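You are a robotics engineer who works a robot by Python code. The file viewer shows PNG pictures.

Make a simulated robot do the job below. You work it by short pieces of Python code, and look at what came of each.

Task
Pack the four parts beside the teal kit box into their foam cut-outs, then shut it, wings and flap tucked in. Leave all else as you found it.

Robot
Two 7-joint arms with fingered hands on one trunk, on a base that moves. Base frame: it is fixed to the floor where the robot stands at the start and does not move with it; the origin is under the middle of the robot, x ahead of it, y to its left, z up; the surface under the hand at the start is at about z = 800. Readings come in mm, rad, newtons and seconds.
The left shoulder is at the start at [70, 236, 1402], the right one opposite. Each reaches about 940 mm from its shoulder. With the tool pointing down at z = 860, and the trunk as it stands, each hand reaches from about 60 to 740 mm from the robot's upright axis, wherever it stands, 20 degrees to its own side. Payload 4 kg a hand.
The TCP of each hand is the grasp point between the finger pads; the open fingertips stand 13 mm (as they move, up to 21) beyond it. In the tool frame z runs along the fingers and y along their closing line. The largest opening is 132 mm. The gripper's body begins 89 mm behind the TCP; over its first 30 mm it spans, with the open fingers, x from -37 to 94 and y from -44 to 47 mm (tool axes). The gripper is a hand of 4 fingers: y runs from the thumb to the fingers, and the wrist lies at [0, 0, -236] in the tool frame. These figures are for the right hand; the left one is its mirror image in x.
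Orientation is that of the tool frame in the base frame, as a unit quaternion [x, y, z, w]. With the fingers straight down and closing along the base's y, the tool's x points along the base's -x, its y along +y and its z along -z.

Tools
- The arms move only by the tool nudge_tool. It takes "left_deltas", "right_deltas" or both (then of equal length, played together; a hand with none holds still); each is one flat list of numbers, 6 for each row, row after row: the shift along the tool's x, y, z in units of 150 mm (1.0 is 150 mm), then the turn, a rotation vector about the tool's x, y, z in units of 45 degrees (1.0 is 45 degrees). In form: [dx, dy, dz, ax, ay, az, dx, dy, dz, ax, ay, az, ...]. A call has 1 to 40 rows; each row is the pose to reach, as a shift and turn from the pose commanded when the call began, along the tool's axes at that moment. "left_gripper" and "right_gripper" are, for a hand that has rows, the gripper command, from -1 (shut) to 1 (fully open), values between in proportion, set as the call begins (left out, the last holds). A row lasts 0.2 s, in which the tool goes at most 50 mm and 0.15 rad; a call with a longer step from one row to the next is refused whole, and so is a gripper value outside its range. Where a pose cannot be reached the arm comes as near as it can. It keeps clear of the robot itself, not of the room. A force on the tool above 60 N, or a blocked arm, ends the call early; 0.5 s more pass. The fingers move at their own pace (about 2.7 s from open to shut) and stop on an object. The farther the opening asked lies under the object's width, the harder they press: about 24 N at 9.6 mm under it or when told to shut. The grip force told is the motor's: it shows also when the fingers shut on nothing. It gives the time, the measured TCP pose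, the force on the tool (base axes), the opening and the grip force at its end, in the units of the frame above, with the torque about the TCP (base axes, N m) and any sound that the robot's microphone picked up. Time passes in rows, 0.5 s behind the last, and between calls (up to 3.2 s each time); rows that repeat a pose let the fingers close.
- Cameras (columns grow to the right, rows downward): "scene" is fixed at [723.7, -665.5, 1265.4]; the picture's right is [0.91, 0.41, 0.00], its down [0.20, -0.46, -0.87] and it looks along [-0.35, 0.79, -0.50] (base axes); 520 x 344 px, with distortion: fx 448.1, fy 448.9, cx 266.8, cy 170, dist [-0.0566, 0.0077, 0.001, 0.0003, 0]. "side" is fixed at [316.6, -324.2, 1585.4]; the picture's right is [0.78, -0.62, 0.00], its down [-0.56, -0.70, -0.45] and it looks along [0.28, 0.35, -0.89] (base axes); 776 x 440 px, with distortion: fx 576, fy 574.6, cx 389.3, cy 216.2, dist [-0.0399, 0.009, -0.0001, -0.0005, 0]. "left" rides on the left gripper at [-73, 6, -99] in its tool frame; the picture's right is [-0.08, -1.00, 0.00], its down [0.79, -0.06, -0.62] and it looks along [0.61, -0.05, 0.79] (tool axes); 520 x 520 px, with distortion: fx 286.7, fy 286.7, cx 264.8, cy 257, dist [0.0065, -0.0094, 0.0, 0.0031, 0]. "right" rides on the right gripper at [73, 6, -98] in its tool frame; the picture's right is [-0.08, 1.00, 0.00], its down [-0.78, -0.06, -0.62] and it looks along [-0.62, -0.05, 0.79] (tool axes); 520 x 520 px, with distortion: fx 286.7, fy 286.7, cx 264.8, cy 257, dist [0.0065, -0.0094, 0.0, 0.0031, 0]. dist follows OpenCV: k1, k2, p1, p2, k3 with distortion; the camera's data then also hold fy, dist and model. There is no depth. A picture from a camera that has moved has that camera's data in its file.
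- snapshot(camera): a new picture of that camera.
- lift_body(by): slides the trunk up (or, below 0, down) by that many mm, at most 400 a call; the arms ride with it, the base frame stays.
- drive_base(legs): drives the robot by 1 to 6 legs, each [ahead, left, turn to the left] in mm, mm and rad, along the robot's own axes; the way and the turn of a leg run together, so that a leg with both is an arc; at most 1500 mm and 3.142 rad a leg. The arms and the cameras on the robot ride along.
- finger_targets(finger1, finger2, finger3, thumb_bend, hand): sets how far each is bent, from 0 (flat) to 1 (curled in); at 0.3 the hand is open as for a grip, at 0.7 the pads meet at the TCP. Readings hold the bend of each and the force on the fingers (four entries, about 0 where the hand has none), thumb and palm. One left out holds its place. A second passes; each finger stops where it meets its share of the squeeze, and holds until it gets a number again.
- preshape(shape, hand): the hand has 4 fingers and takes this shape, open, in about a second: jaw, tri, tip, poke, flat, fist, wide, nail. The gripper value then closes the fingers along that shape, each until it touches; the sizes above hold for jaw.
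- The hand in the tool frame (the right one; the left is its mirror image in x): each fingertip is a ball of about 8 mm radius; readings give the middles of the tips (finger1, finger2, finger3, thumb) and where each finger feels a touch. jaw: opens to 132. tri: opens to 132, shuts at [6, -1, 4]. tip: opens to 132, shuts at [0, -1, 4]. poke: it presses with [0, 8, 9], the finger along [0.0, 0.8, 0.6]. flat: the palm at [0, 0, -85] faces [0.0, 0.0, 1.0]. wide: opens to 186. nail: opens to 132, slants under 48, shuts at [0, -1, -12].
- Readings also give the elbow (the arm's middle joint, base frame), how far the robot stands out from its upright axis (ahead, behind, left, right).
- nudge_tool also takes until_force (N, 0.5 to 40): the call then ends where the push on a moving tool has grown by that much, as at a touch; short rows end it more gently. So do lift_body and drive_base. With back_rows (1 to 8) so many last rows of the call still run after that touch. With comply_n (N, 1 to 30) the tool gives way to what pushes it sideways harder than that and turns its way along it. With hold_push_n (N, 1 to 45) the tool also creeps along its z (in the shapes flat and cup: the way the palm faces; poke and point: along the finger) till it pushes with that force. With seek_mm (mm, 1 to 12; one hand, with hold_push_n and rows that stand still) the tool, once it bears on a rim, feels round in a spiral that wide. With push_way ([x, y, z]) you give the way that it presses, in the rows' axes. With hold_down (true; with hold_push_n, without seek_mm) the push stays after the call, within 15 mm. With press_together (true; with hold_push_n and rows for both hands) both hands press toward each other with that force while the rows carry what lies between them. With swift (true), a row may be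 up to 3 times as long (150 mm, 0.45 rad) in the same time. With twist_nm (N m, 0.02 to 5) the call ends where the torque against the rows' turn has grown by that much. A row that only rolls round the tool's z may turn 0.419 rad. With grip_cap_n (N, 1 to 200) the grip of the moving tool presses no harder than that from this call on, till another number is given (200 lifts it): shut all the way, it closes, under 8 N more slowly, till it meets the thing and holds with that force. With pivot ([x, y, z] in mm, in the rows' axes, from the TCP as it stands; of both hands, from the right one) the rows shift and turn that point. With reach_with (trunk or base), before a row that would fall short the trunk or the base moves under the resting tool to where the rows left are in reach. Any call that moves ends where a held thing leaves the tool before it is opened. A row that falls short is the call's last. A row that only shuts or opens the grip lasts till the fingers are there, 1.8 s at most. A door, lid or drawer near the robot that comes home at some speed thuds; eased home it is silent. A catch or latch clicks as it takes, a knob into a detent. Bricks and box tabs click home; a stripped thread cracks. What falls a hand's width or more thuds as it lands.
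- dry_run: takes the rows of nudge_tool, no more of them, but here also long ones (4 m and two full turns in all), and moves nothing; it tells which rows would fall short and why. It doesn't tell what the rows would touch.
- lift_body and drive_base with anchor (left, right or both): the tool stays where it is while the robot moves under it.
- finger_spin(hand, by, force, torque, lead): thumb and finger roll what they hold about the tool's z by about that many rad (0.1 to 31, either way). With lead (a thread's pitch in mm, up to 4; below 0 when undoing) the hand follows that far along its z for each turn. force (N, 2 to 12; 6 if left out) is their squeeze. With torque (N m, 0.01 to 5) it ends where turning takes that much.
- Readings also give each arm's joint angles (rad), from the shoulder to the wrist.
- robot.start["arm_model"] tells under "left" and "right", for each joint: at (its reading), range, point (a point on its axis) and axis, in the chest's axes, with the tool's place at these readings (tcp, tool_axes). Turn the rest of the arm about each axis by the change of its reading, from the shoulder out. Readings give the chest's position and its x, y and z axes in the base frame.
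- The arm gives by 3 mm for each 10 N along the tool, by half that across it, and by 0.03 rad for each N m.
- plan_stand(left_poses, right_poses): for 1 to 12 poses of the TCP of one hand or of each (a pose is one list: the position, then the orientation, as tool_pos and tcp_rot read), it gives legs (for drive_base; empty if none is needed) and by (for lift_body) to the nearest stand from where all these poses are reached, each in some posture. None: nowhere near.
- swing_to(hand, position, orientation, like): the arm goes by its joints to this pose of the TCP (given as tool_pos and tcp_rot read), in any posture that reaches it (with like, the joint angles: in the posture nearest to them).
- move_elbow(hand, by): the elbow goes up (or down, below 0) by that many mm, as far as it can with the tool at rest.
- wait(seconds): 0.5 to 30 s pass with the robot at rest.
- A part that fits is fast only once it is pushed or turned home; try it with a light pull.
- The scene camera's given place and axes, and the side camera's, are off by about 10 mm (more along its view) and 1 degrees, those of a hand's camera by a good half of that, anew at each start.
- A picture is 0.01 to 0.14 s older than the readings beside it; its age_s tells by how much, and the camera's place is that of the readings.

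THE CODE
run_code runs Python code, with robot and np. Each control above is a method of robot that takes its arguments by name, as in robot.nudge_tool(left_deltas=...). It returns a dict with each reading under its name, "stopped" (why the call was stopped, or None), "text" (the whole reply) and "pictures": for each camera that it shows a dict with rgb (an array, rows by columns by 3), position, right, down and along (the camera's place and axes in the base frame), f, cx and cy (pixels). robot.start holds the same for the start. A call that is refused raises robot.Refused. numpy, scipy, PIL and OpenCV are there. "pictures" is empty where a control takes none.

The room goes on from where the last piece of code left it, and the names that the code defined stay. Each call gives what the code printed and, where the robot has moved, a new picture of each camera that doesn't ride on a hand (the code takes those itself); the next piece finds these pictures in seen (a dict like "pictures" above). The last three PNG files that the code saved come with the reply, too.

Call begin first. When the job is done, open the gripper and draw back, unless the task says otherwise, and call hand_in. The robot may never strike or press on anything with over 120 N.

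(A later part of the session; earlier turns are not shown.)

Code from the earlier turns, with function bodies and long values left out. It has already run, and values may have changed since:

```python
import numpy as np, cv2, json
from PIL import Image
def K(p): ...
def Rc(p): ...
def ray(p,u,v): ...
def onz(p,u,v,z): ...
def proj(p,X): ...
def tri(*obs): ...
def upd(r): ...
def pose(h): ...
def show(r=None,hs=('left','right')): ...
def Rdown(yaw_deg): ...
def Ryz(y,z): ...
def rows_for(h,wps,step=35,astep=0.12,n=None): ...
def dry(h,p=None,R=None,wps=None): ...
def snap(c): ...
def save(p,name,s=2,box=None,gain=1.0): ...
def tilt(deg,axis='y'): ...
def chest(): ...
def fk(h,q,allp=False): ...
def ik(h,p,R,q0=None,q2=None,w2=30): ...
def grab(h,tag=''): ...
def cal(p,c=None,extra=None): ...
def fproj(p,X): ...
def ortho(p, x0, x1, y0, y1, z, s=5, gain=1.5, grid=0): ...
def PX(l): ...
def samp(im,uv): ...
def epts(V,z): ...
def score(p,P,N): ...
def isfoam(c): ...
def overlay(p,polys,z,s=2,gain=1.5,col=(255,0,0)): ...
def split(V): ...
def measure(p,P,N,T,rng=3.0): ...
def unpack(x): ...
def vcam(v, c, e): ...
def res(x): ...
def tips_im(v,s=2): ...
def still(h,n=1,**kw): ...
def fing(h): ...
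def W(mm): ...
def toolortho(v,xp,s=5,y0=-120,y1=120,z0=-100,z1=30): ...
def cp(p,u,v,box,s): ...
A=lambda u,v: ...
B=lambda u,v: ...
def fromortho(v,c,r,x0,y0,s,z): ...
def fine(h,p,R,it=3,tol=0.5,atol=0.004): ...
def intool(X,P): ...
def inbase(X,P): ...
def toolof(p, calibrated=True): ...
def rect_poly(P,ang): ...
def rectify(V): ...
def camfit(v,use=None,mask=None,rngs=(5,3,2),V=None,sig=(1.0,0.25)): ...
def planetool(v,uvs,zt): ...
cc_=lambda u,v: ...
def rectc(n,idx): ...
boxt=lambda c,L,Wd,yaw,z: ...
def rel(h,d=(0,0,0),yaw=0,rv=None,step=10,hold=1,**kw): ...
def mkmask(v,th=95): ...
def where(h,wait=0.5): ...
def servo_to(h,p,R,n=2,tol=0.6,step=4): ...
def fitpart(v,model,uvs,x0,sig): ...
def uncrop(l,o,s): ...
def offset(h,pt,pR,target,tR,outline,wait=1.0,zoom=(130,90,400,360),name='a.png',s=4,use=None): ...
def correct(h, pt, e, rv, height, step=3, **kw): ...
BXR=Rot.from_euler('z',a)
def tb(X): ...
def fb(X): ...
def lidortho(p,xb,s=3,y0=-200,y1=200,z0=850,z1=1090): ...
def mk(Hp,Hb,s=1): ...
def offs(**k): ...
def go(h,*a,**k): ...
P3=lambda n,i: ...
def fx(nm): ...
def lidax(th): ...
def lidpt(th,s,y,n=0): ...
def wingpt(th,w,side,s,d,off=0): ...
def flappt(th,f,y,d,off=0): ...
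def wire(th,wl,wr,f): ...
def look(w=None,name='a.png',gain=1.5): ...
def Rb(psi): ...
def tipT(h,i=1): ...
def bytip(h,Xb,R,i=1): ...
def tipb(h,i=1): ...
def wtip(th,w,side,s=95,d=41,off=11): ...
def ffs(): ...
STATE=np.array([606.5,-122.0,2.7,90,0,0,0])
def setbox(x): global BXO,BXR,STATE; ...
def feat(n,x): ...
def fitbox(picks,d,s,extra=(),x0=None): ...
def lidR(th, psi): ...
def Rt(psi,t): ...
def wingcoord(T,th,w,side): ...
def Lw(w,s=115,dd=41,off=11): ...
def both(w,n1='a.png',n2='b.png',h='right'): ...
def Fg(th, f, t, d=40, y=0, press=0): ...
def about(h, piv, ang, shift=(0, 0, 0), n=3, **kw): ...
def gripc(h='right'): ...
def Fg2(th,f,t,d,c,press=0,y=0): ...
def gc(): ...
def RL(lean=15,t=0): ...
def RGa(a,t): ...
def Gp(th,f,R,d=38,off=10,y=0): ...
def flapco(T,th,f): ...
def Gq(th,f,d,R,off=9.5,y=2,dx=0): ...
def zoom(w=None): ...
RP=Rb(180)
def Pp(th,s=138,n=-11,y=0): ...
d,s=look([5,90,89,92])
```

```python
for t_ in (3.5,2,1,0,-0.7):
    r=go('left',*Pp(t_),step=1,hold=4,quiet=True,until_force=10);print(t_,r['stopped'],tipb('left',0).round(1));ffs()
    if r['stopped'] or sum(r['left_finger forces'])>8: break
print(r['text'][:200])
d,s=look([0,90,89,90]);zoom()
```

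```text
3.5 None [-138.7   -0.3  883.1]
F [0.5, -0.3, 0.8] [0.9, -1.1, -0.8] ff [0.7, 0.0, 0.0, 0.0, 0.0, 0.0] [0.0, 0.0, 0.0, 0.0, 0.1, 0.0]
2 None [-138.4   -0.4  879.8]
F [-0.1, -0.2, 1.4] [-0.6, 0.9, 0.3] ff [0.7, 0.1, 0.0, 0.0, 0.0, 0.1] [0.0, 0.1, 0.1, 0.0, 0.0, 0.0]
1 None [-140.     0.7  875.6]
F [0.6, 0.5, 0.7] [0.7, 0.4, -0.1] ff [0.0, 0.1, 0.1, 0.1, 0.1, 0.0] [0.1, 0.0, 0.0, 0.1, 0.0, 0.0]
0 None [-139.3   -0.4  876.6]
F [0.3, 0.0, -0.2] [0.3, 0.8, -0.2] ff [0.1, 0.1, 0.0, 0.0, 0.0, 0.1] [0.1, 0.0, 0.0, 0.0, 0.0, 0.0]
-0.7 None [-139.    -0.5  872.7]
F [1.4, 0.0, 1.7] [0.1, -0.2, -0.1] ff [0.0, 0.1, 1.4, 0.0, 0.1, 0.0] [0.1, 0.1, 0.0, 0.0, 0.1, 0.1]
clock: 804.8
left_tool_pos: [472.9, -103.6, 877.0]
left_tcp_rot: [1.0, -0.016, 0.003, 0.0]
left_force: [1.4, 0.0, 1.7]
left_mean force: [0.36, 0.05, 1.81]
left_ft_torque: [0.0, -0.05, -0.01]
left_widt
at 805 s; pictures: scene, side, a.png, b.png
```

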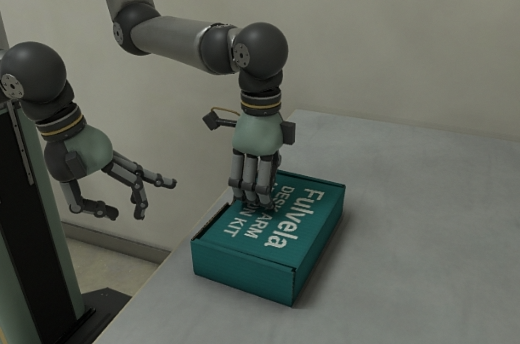

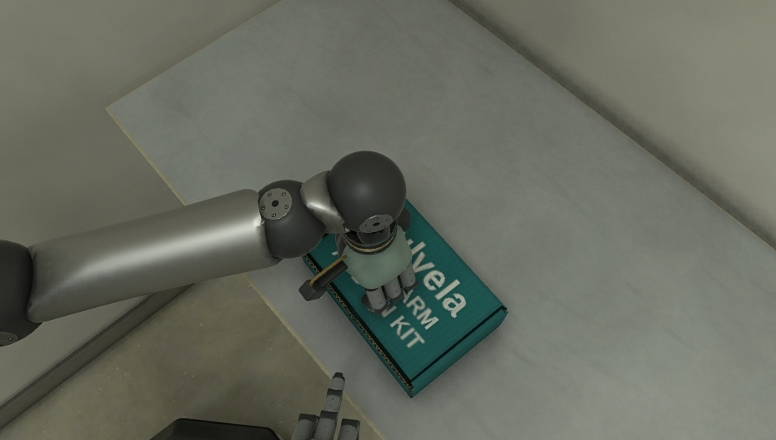

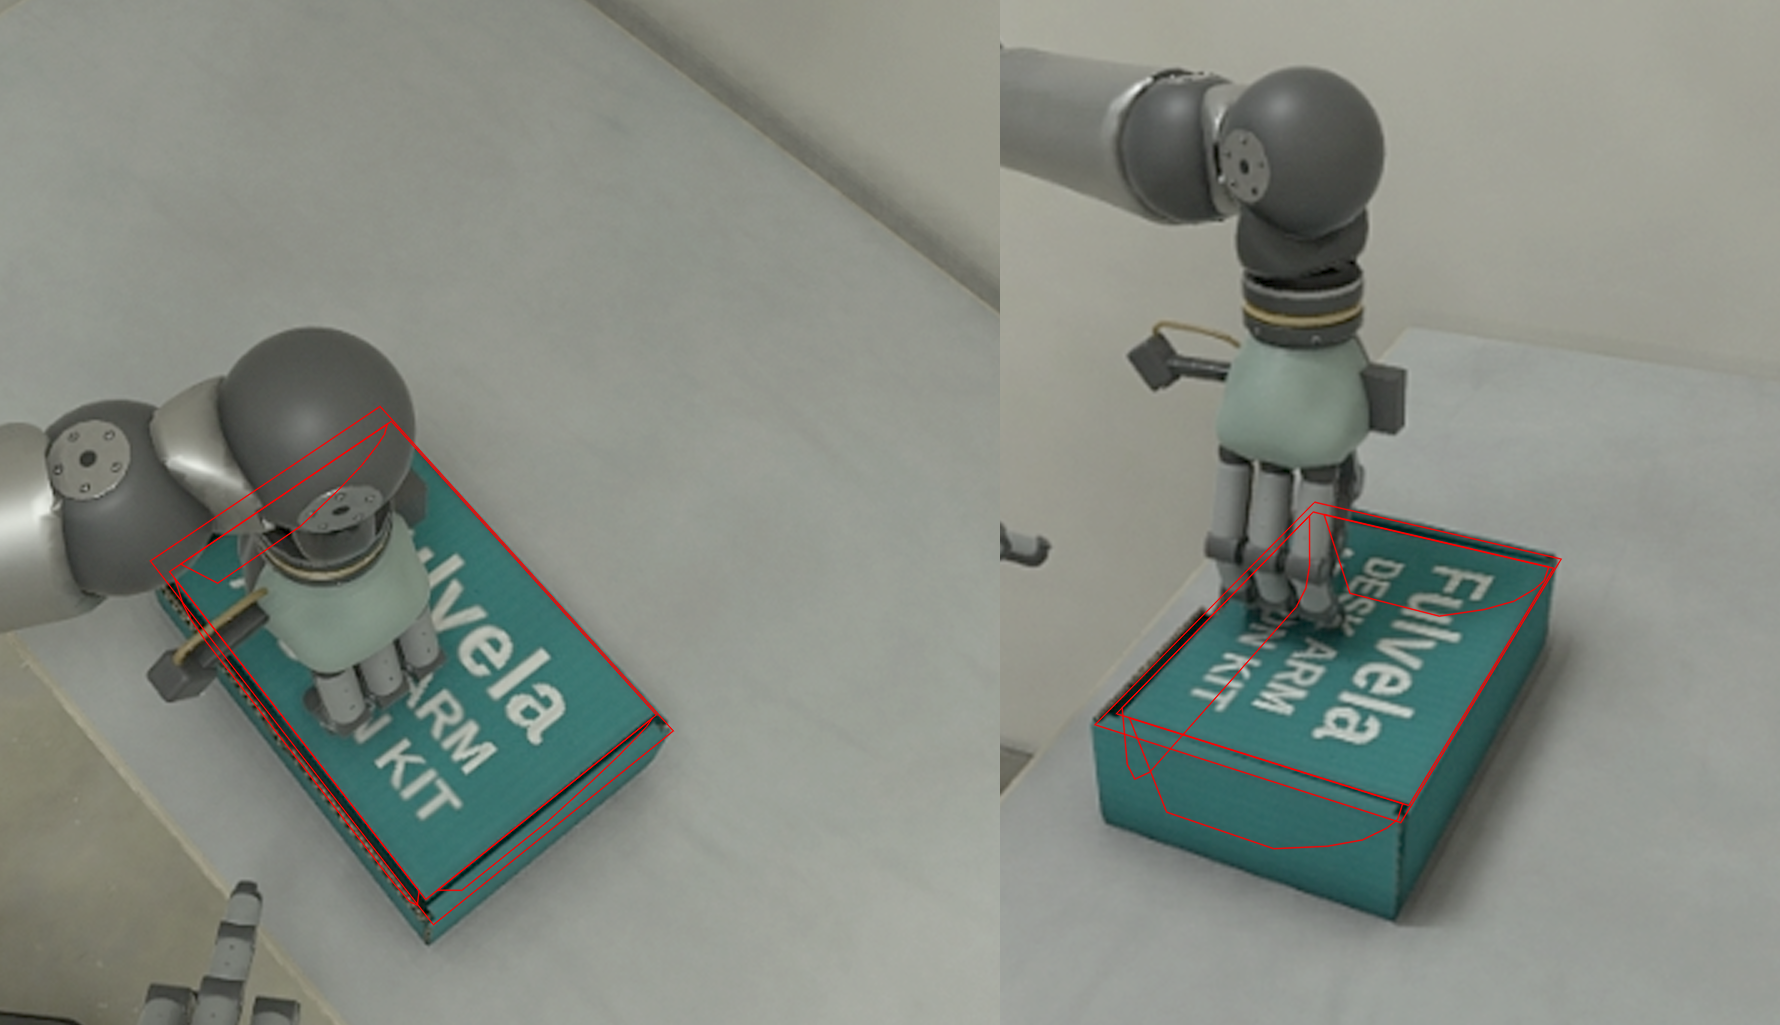

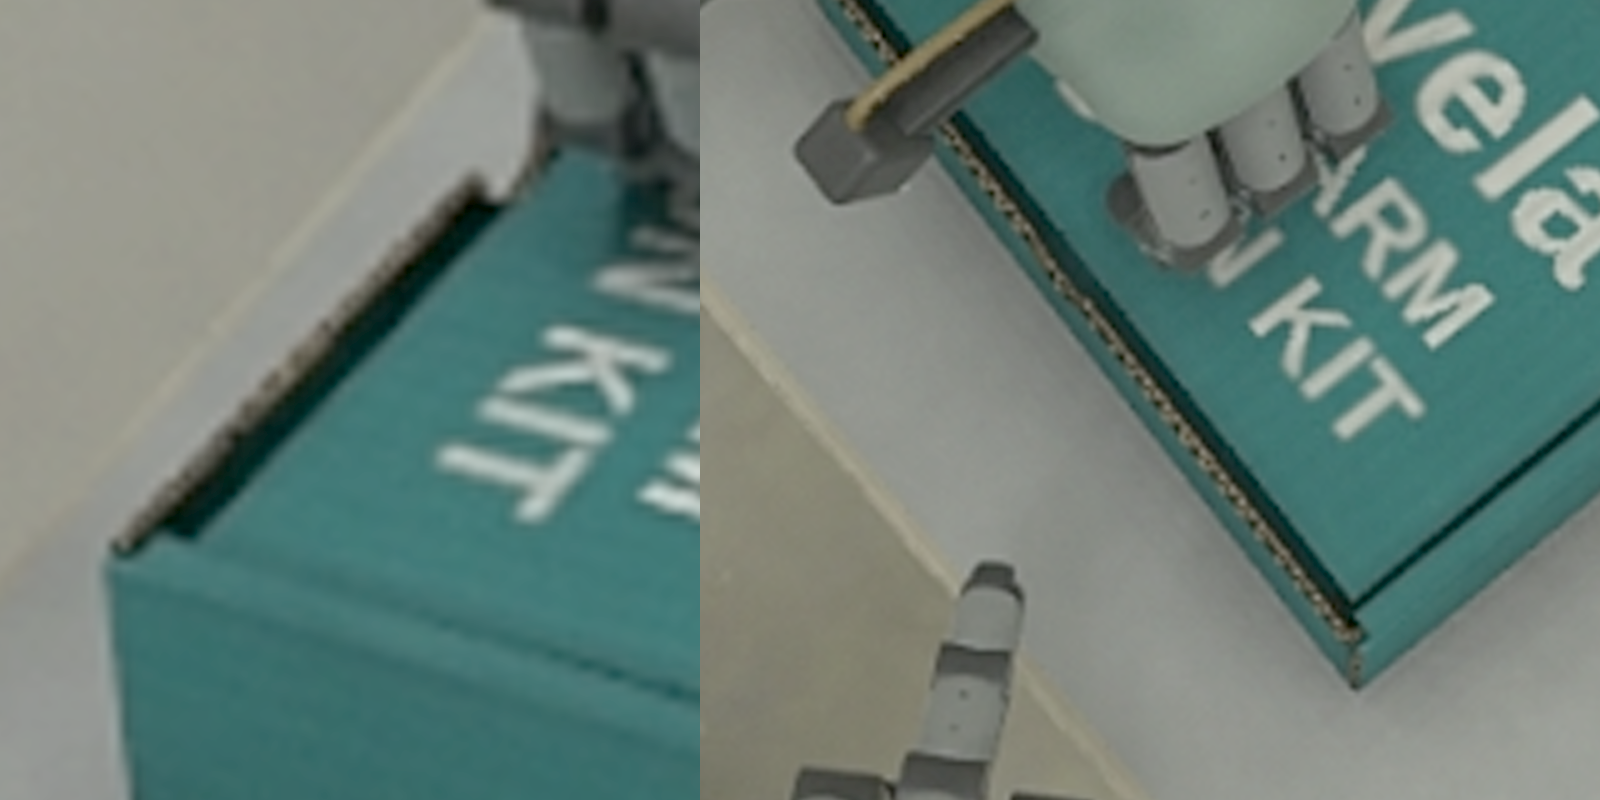

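```python
for k in range(3):
    r=rel('left',[0,0,-1],step=1,hold=4);print(tipb('left',0).round(1),r['left_mean force']);ffs()
    if sum(r['left_finger forces'])>5: break
d,s=look(None,'c.png')
rel('left',[0,0,12],step=2,hold=2);ffs()
go('left',wps=[(fb([-120,30,960]),RP),(fb([-220,260,960]),Rt(200,8))])
upd(robot.wait(seconds=5))
d,s=look([0,90,89,90]);zoom()
```

```text
[-138.5    0.2  872.8] [-1.37, -0.25, 3.28]
F [-0.6, 0.1, 3.7] [-0.3, 0.1, 0.7] ff [0.1, 0.1, 3.5, 0.0, 0.3, 0.0] [0.1, 0.1, 0.0, 0.0, 0.1, 0.1]
[-138.4    0.1  872.6] [-2.2, -0.15, 6.6]
F [-3.1, -1.7, 7.8] [-0.4, -0.2, 0.0] ff [0.0, 0.1, 6.2, 0.1, 0.7, 0.0] [0.0, 0.0, 0.0, 0.0, 0.0, 0.0]
F [0.3, 0.4, -0.5] [-0.1, 0.5, -0.1] ff [0.0, 0.0, 0.0, 0.0, 0.1, 0.0] [0.2, 0.0, 0.0, 0.1, 0.0, 0.0]
t 812.1 stopped None
  left [373.3, 145.5, 958.6] y [ 0.309 -0.95   0.052] z [ 0.143 -0.007 -0.99 ] F [-1.0, 0.1, 0.1] w 14.2 g 0.0 q [-0.086, 0.038, 0.058, 2.14, 0.175, -1.916, -1.468]
at 817 s; pictures: scene, side, c.png, a.png, b.png
```

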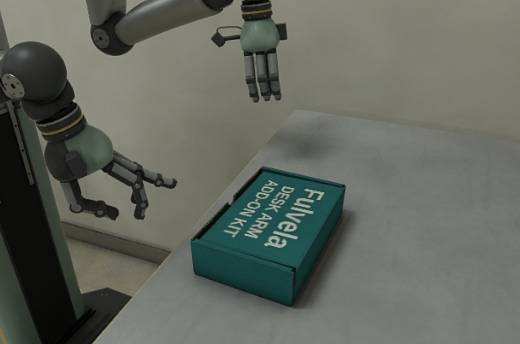

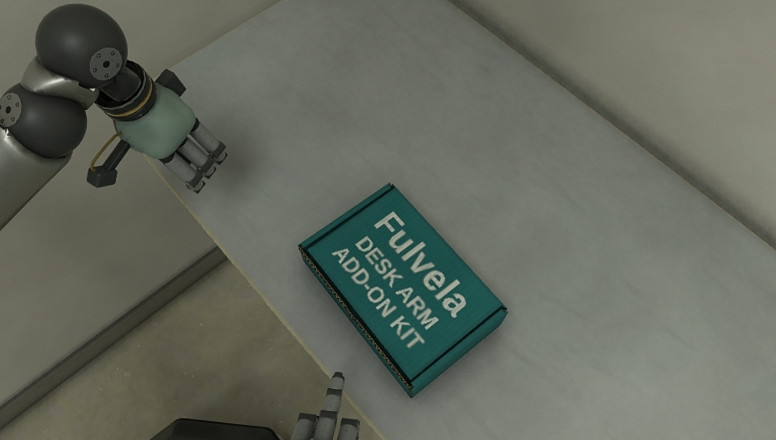

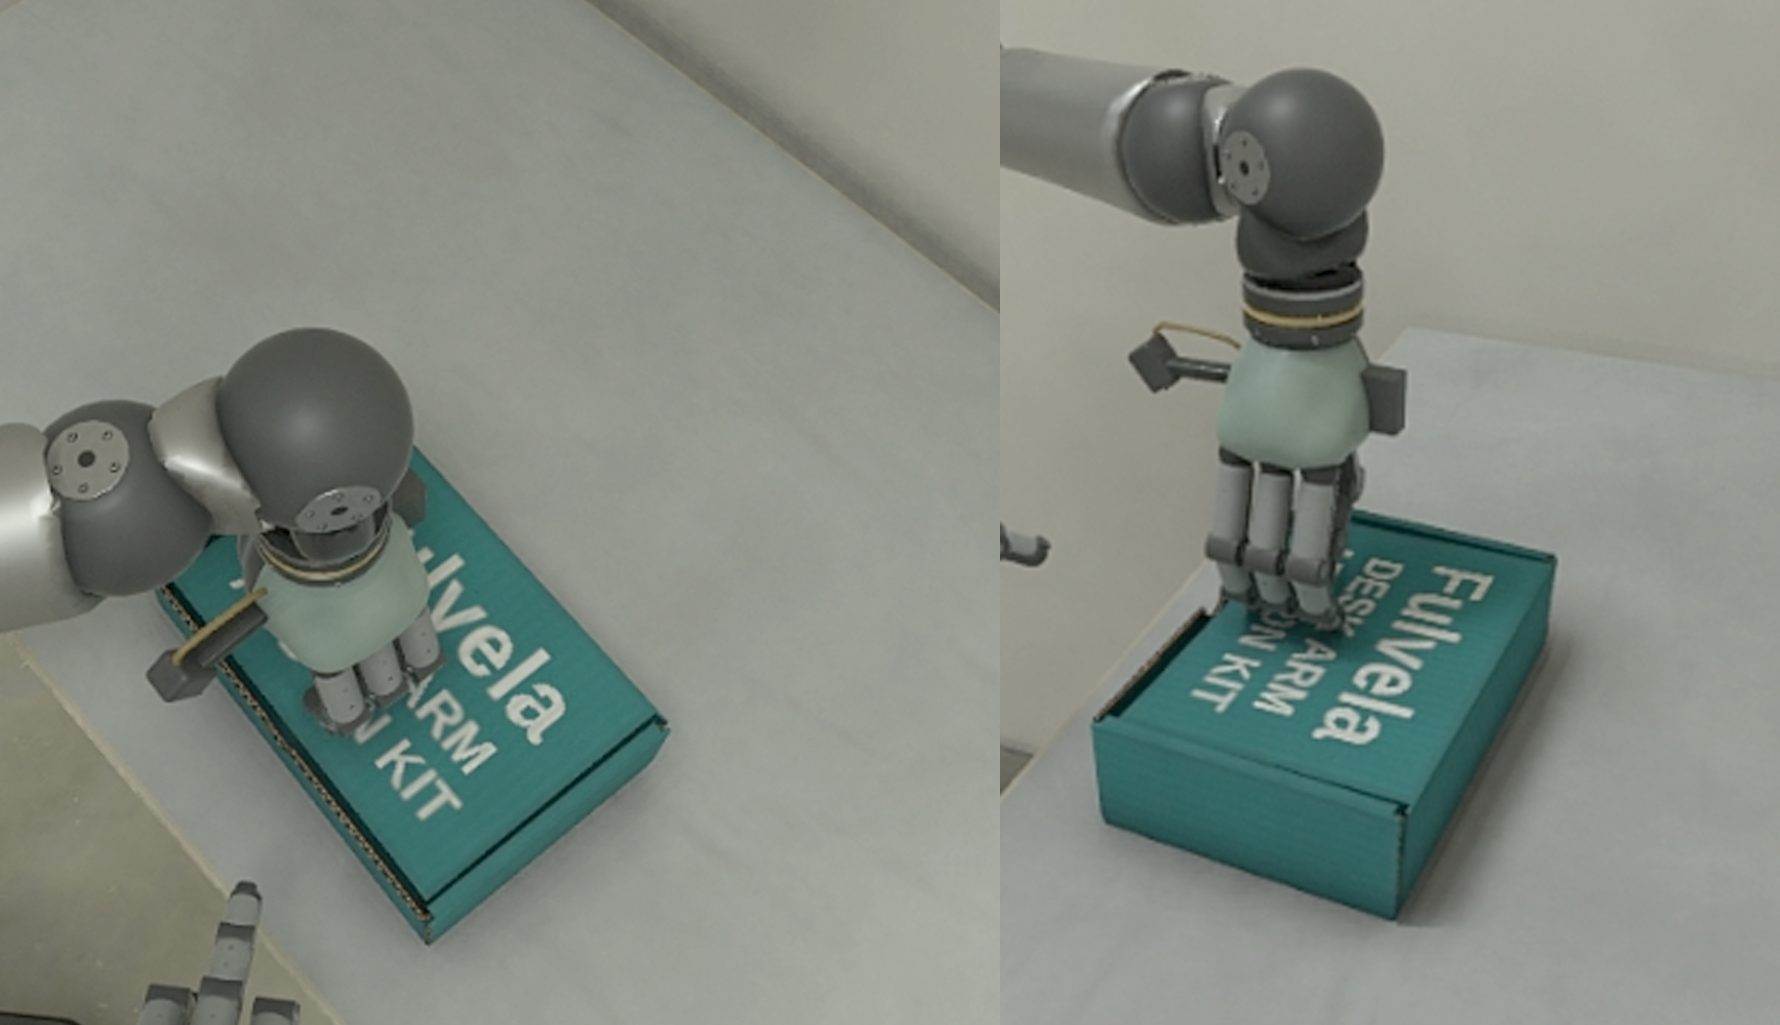

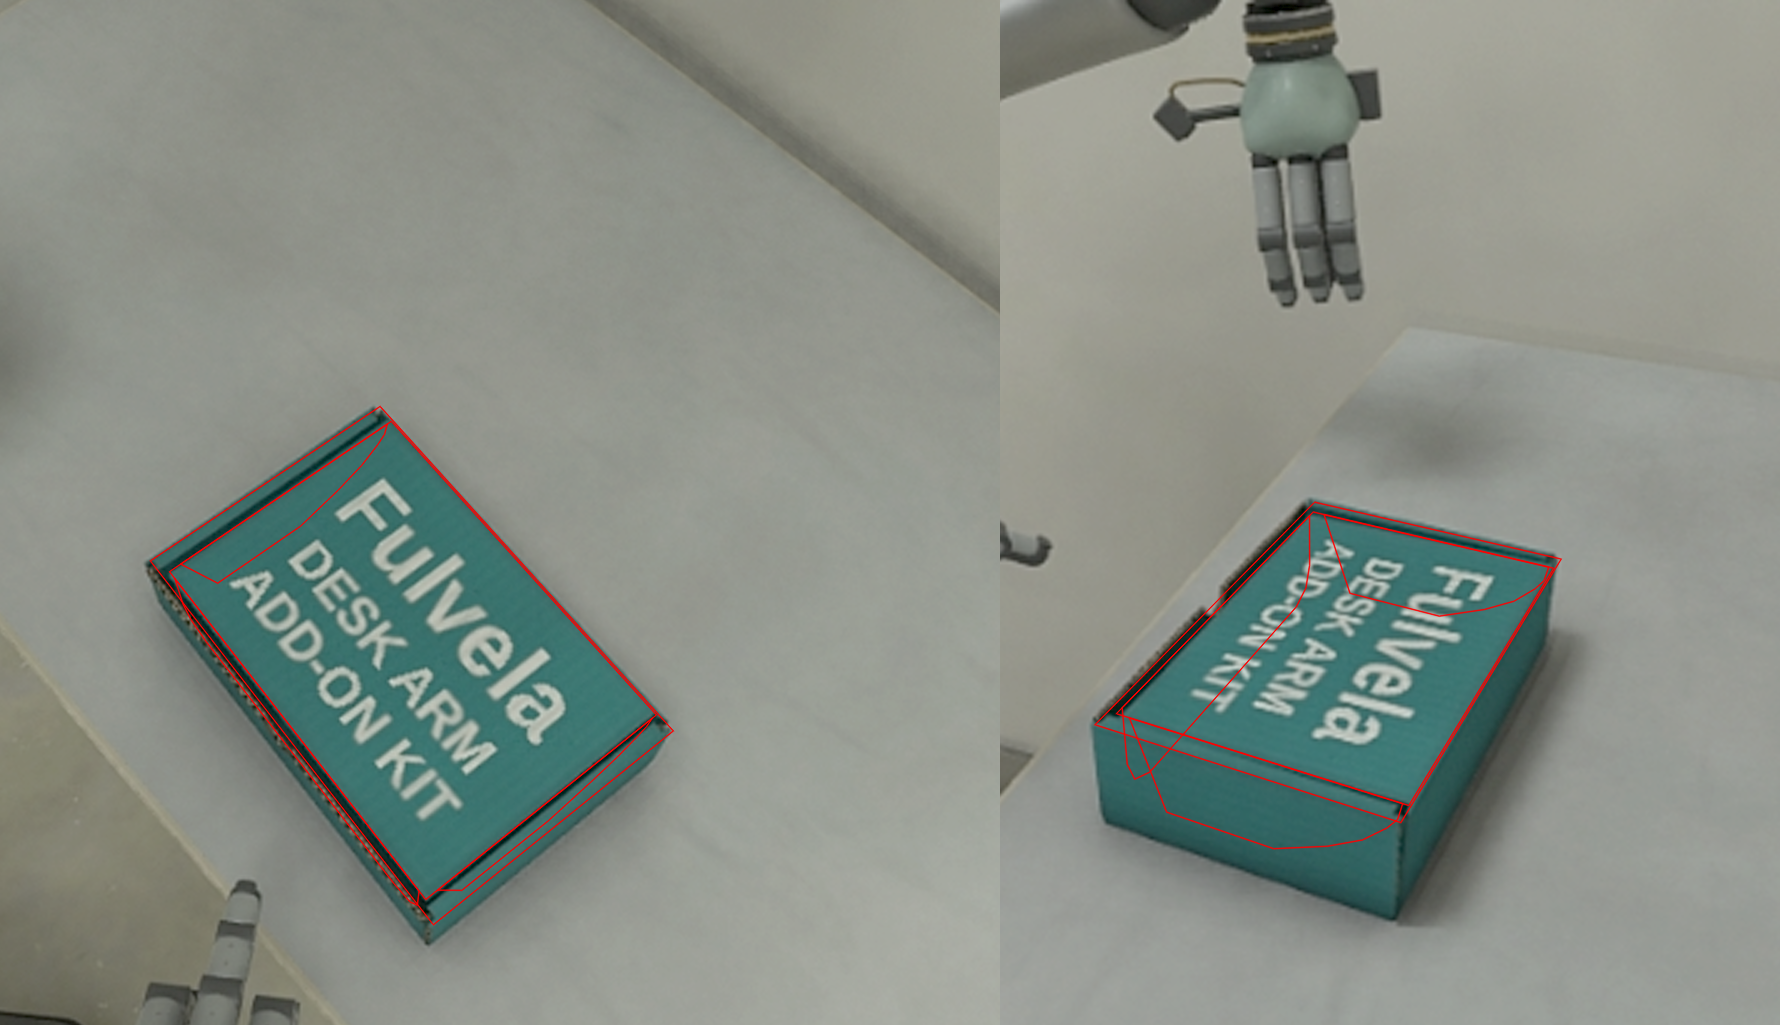

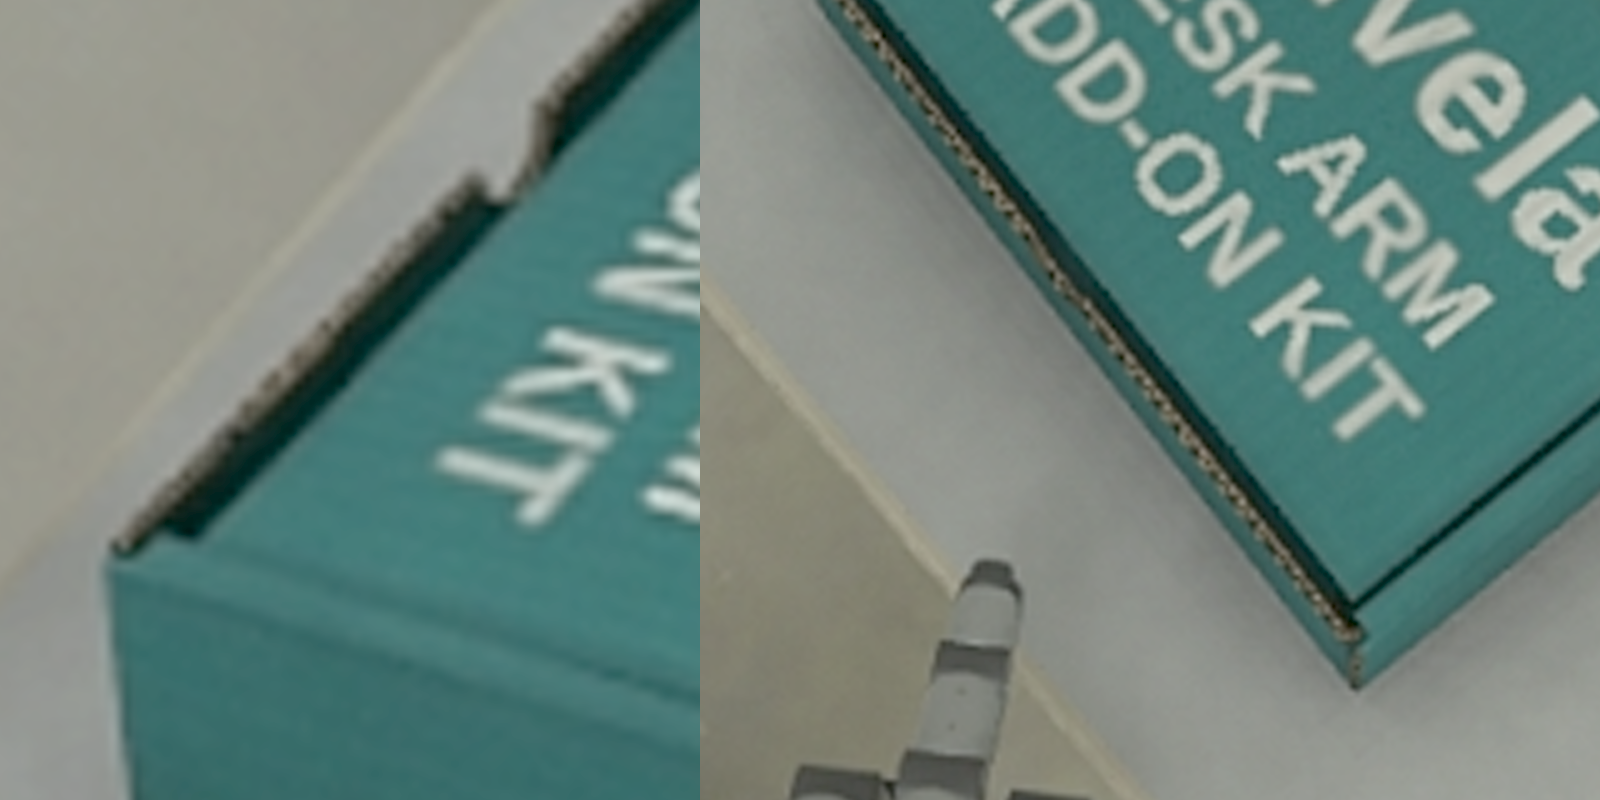

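```python
RN=RGa(30,2)
def Np(x,y,z=851): return (fb([x,y,z])-RN.apply([0,101,-11]),RN)
w_=[Np(-215,-45,875),Np(-185,-22),Np(-172,-22),Np(-148,-29)]
dry('right',wps=w_)
go('right',wps=w_[:2],step=15);print(tipb('right'))
go('right',*w_[2],step=4,hold=2,quiet=True);ffs()
go('right',*w_[3],step=2,hold=2,quiet=True,until_force=6);ffs();print(tipb('right'))
go('right',*Np(-190,-35,858),step=6,quiet=True)
go('right',[290,-260,900],RGa(45,10))
old=STATE.copy();setbox([606.5,-122,2.7,0,90,89,90]);d,s=look([0,90,89,90]);setbox(old)
```

```text
every row is in reach
right fingertips at the last pose, as now bent (base frame): [[374.0, -157.0, 833.0], [439.0, -148.0, 849.0], [396.0, -197.0, 833.0], [352.0, -195.0, 838.0]]
t 819.0 stopped None
  right [315.4, -185.4, 835.3] y [0.881 0.472 0.032] z [ 0.028  0.016 -0.999] F [0.2, 0.2, -0.1] w 29.4 g 0.1 q [-0.087, 0.093, -0.6, 1.836, 0.229, -1.677, -0.112]
[-185.722  -23.453  847.357]
F [-0.8, 0.1, 0.5] [-1.3, -0.1, 0.9] ff [0.1, 0.0, 0.0, 0.0, 0.0, 0.0] [0.1, 1.6, 0.1, 0.0, 0.0, 0.0]
F [-0.1, -0.2, 0.7] [-1.5, -1.4, -0.5] ff [0.1, 0.1, 0.0, 0.1, 0.0, 0.1] [0.0, 1.1, 0.0, 0.0, 0.0, 0.0]
[-151.126  -31.392  847.414]
t 826.3 stopped None
  right [291.5, -260.8, 899.9] y [0.717 0.676 0.17 ] z [ 0.126  0.115 -0.985] F [-0.2, 0.2, 0.2] w 29.4 g 0.2 q [-0.354, 0.03, -0.271, 2.196, 0.122, -1.695, -0.618]
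at 826 s; pictures: scene, side, a.png
```

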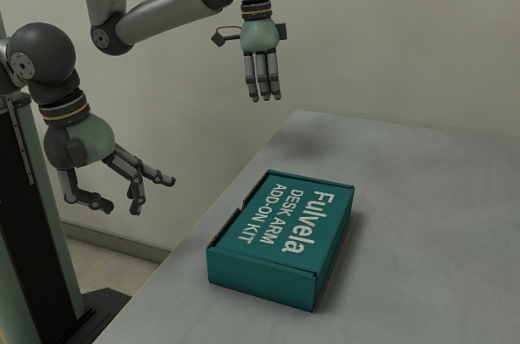

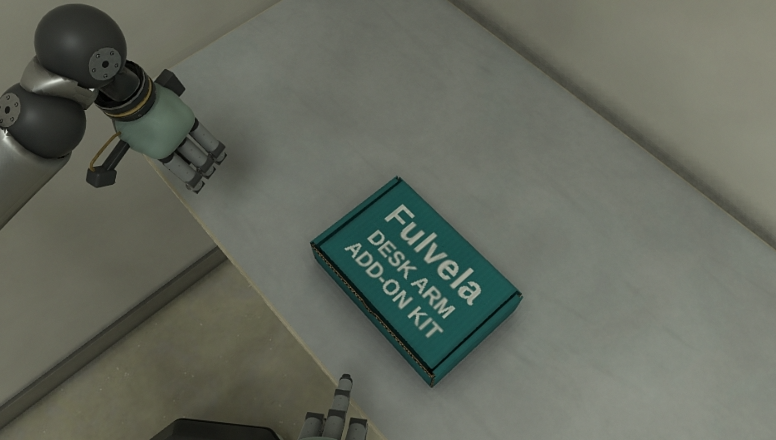

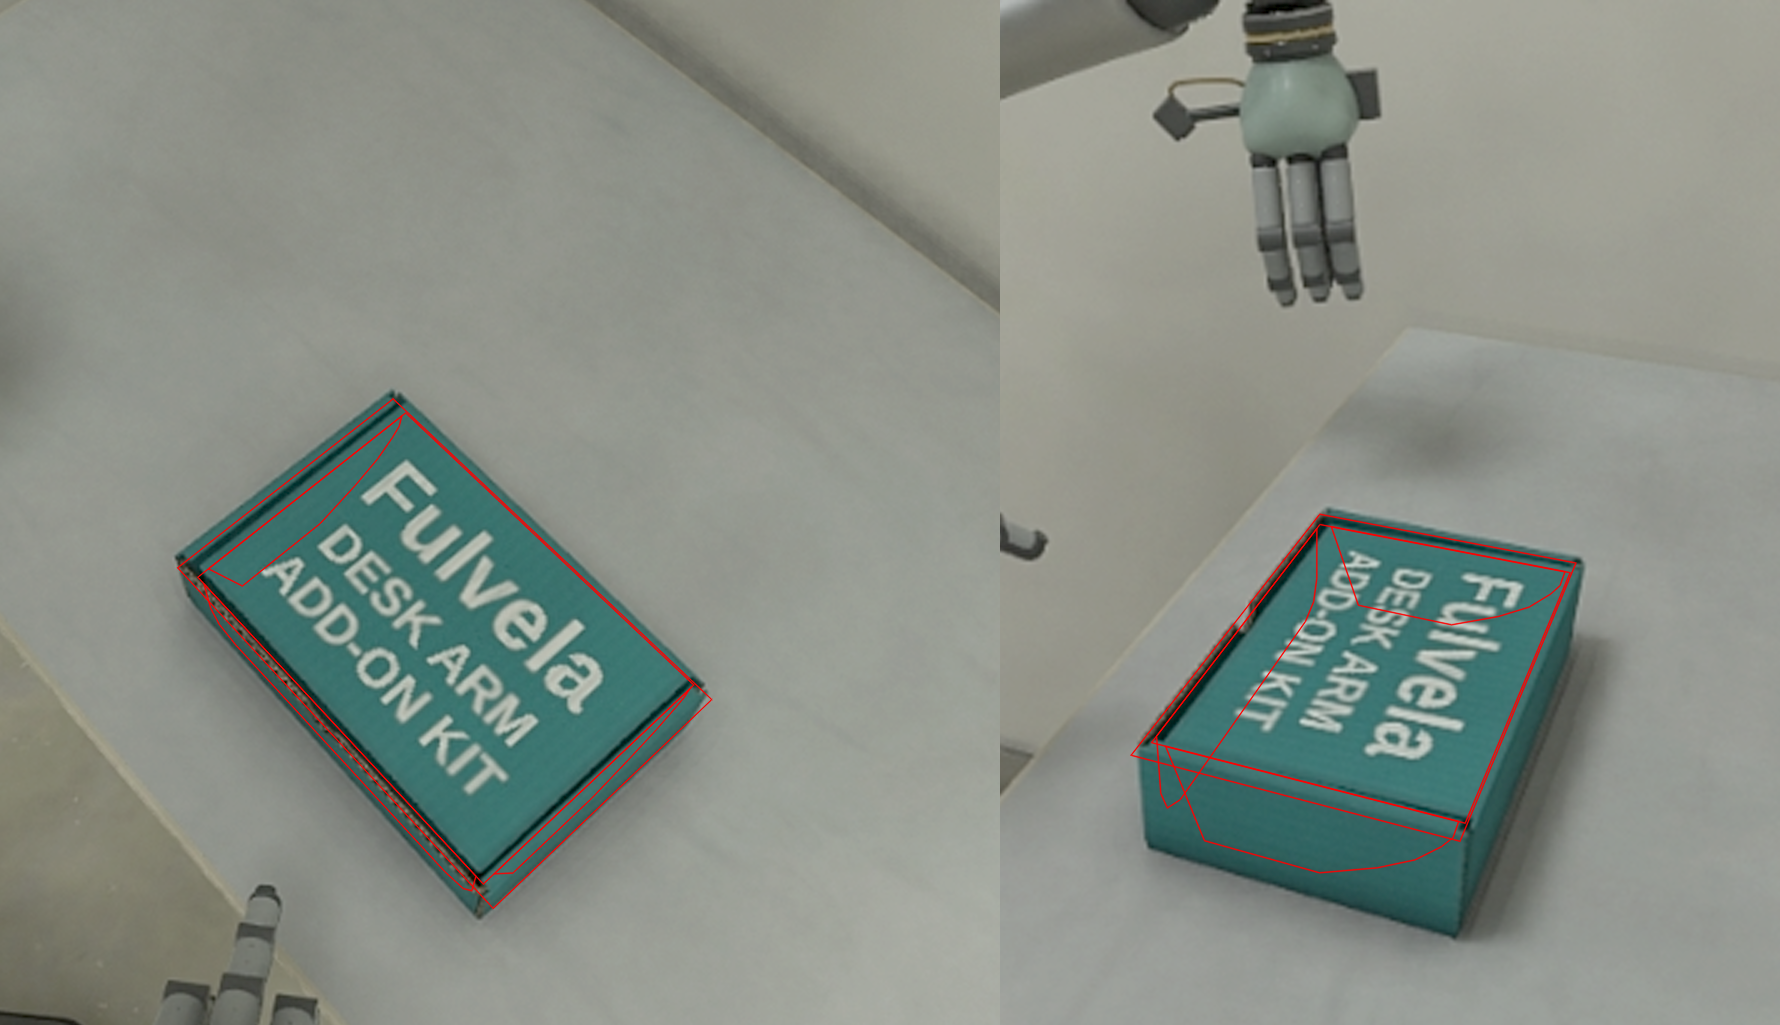

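```python
go('right',[300,-330,950],RGa(60,10))
upd(robot.preshape(shape='jaw',hand='right'));still('right',6,grip=1,grip_cap_n=200);still('left',8,grip=1,grip_cap_n=200)
go('left',[320,150,960],Rt(195,10))
s0=np.array(fx('scene')['rgb'],float)
upd(robot.wait(seconds=30));show()
d,s=look(None)
s1=np.array(s['rgb'],float);print('change in box area over 30 s',np.abs(s1-s0)[165:315,200:360].mean())
P=robot.start['pictures']
Image.fromarray(np.hstack([P['side']['rgb'],np.pad(P['scene']['rgb'],((0,96),(0,0),(0,0)))])).save('start.png')
```

```text
t 827.3 stopped None
  right [299.5, -331.4, 950.1] y [0.507 0.843 0.179] z [ 0.088  0.155 -0.984] F [0.0, -0.1, -0.5] w 29.4 g 0.0 q [-0.286, -0.131, 0.031, 2.295, 0.131, -1.925, -1.22]
t 835.2 stopped None
  left [321.9, 152.5, 960.8] y [ 0.231 -0.972  0.047] z [ 0.168 -0.008 -0.986] F [-0.7, 0.5, -0.2] w 131.7 g 0.1 q [-0.255, -0.005, 0.108, 2.299, 0.166, -1.88, -1.592]
t 865.2 stopped None
  left [321.8, 152.3, 961.2] y [ 0.231 -0.972  0.047] z [ 0.168 -0.008 -0.986] F [0.6, 0.4, -0.3] w 131.7 g 0.1 q [-0.255, -0.003, 0.106, 2.299, 0.166, -1.88, -1.59]
  right [299.3, -331.2, 950.0] y [0.508 0.843 0.175] z [ 0.089  0.151 -0.985] F [-0.5, 0.0, -0.1] w 132.0 g 0.1 q [-0.286, -0.127, 0.028, 2.293, 0.129, -1.923, -1.211]
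change in box area over 30 s 0.8107916666666667
at 865 s; pictures: scene, side, a.png, start.png
```

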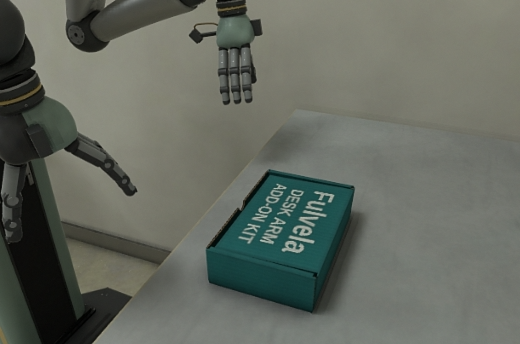

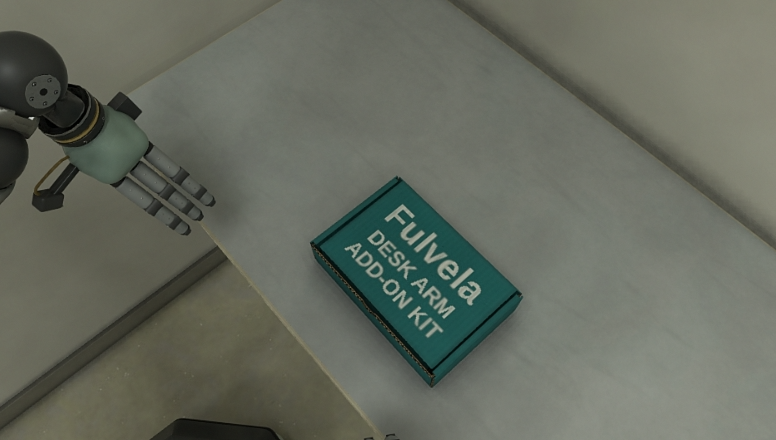

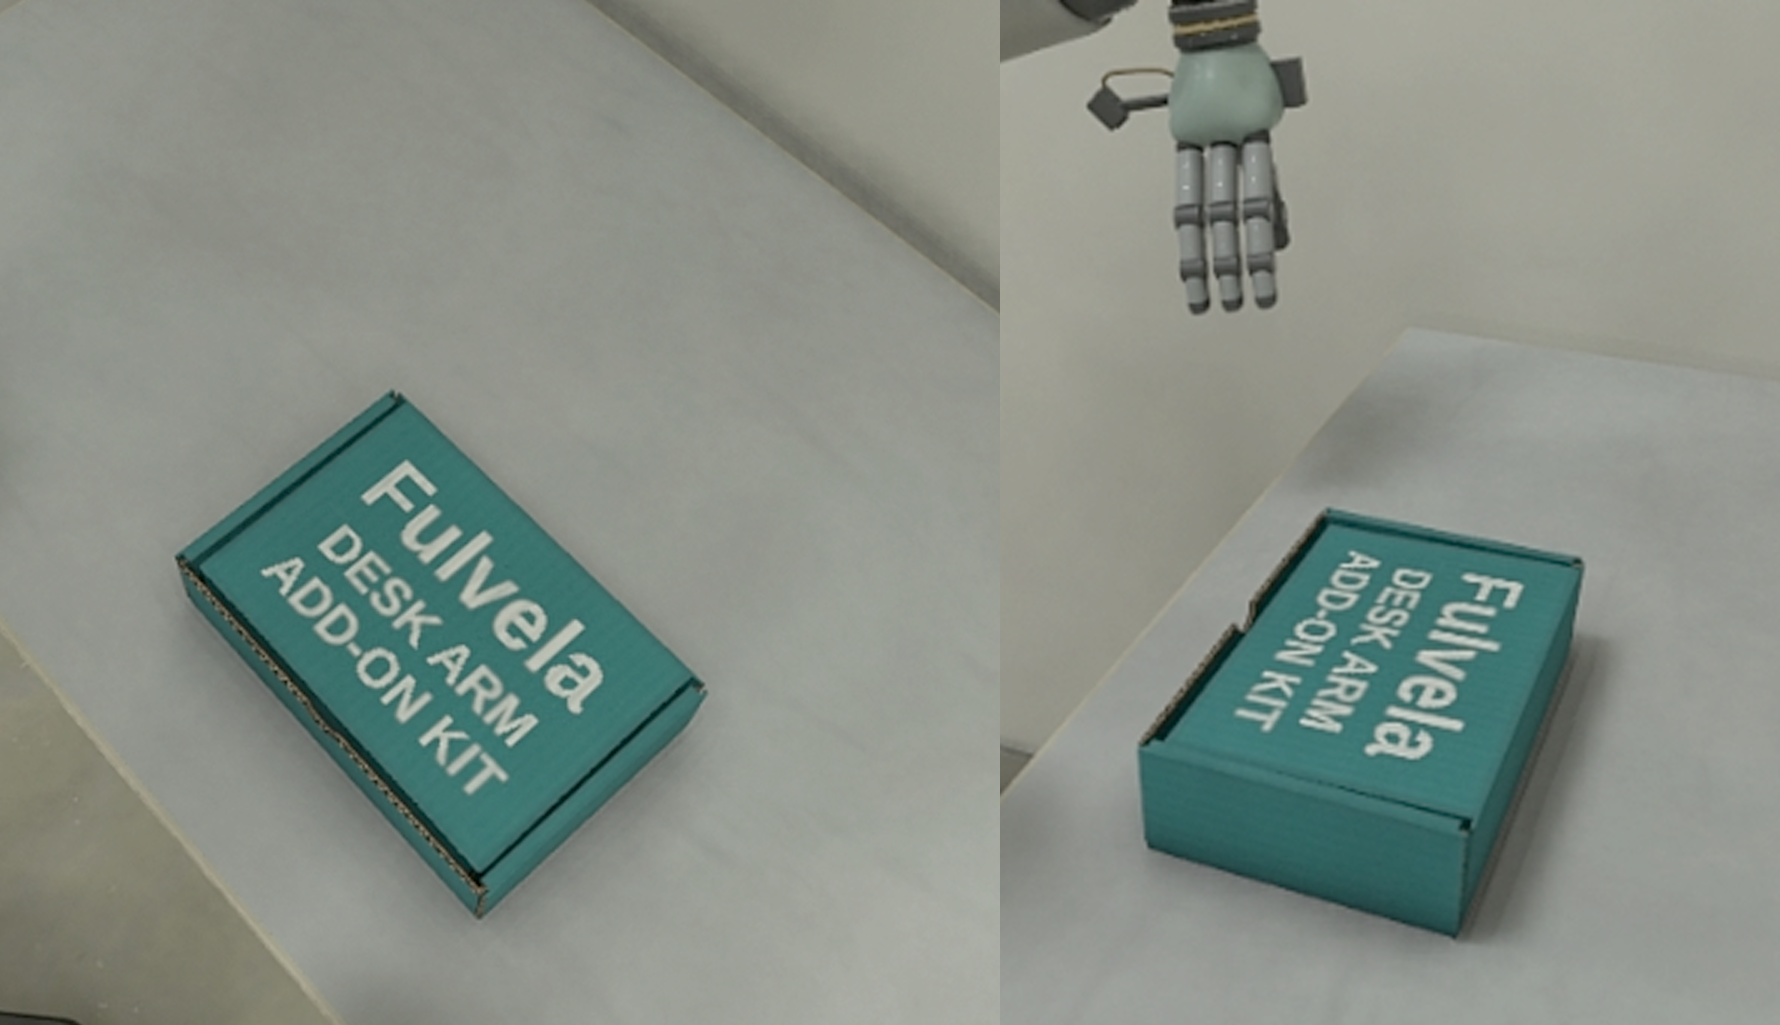

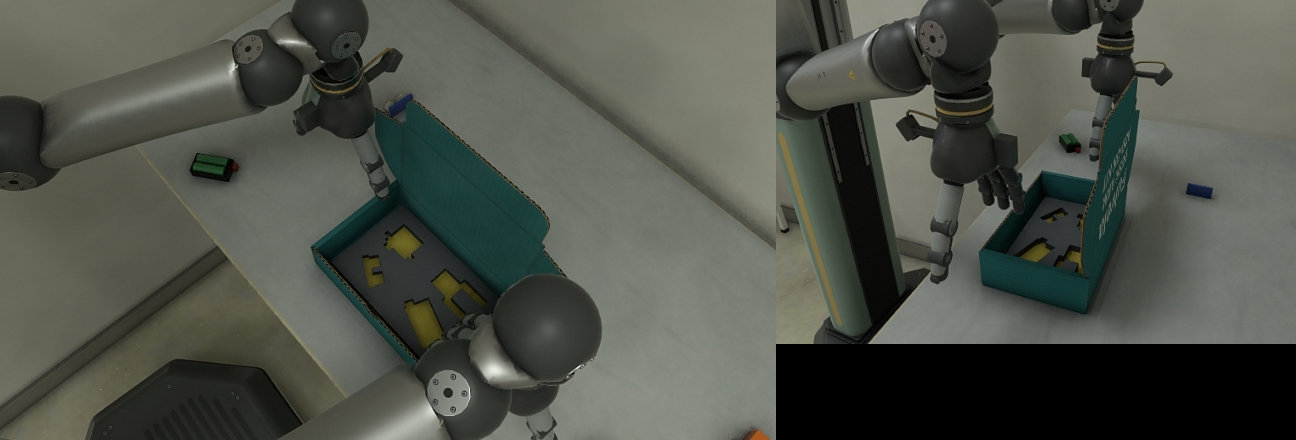

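Request:
hand_in()

```text
Handed in.
```

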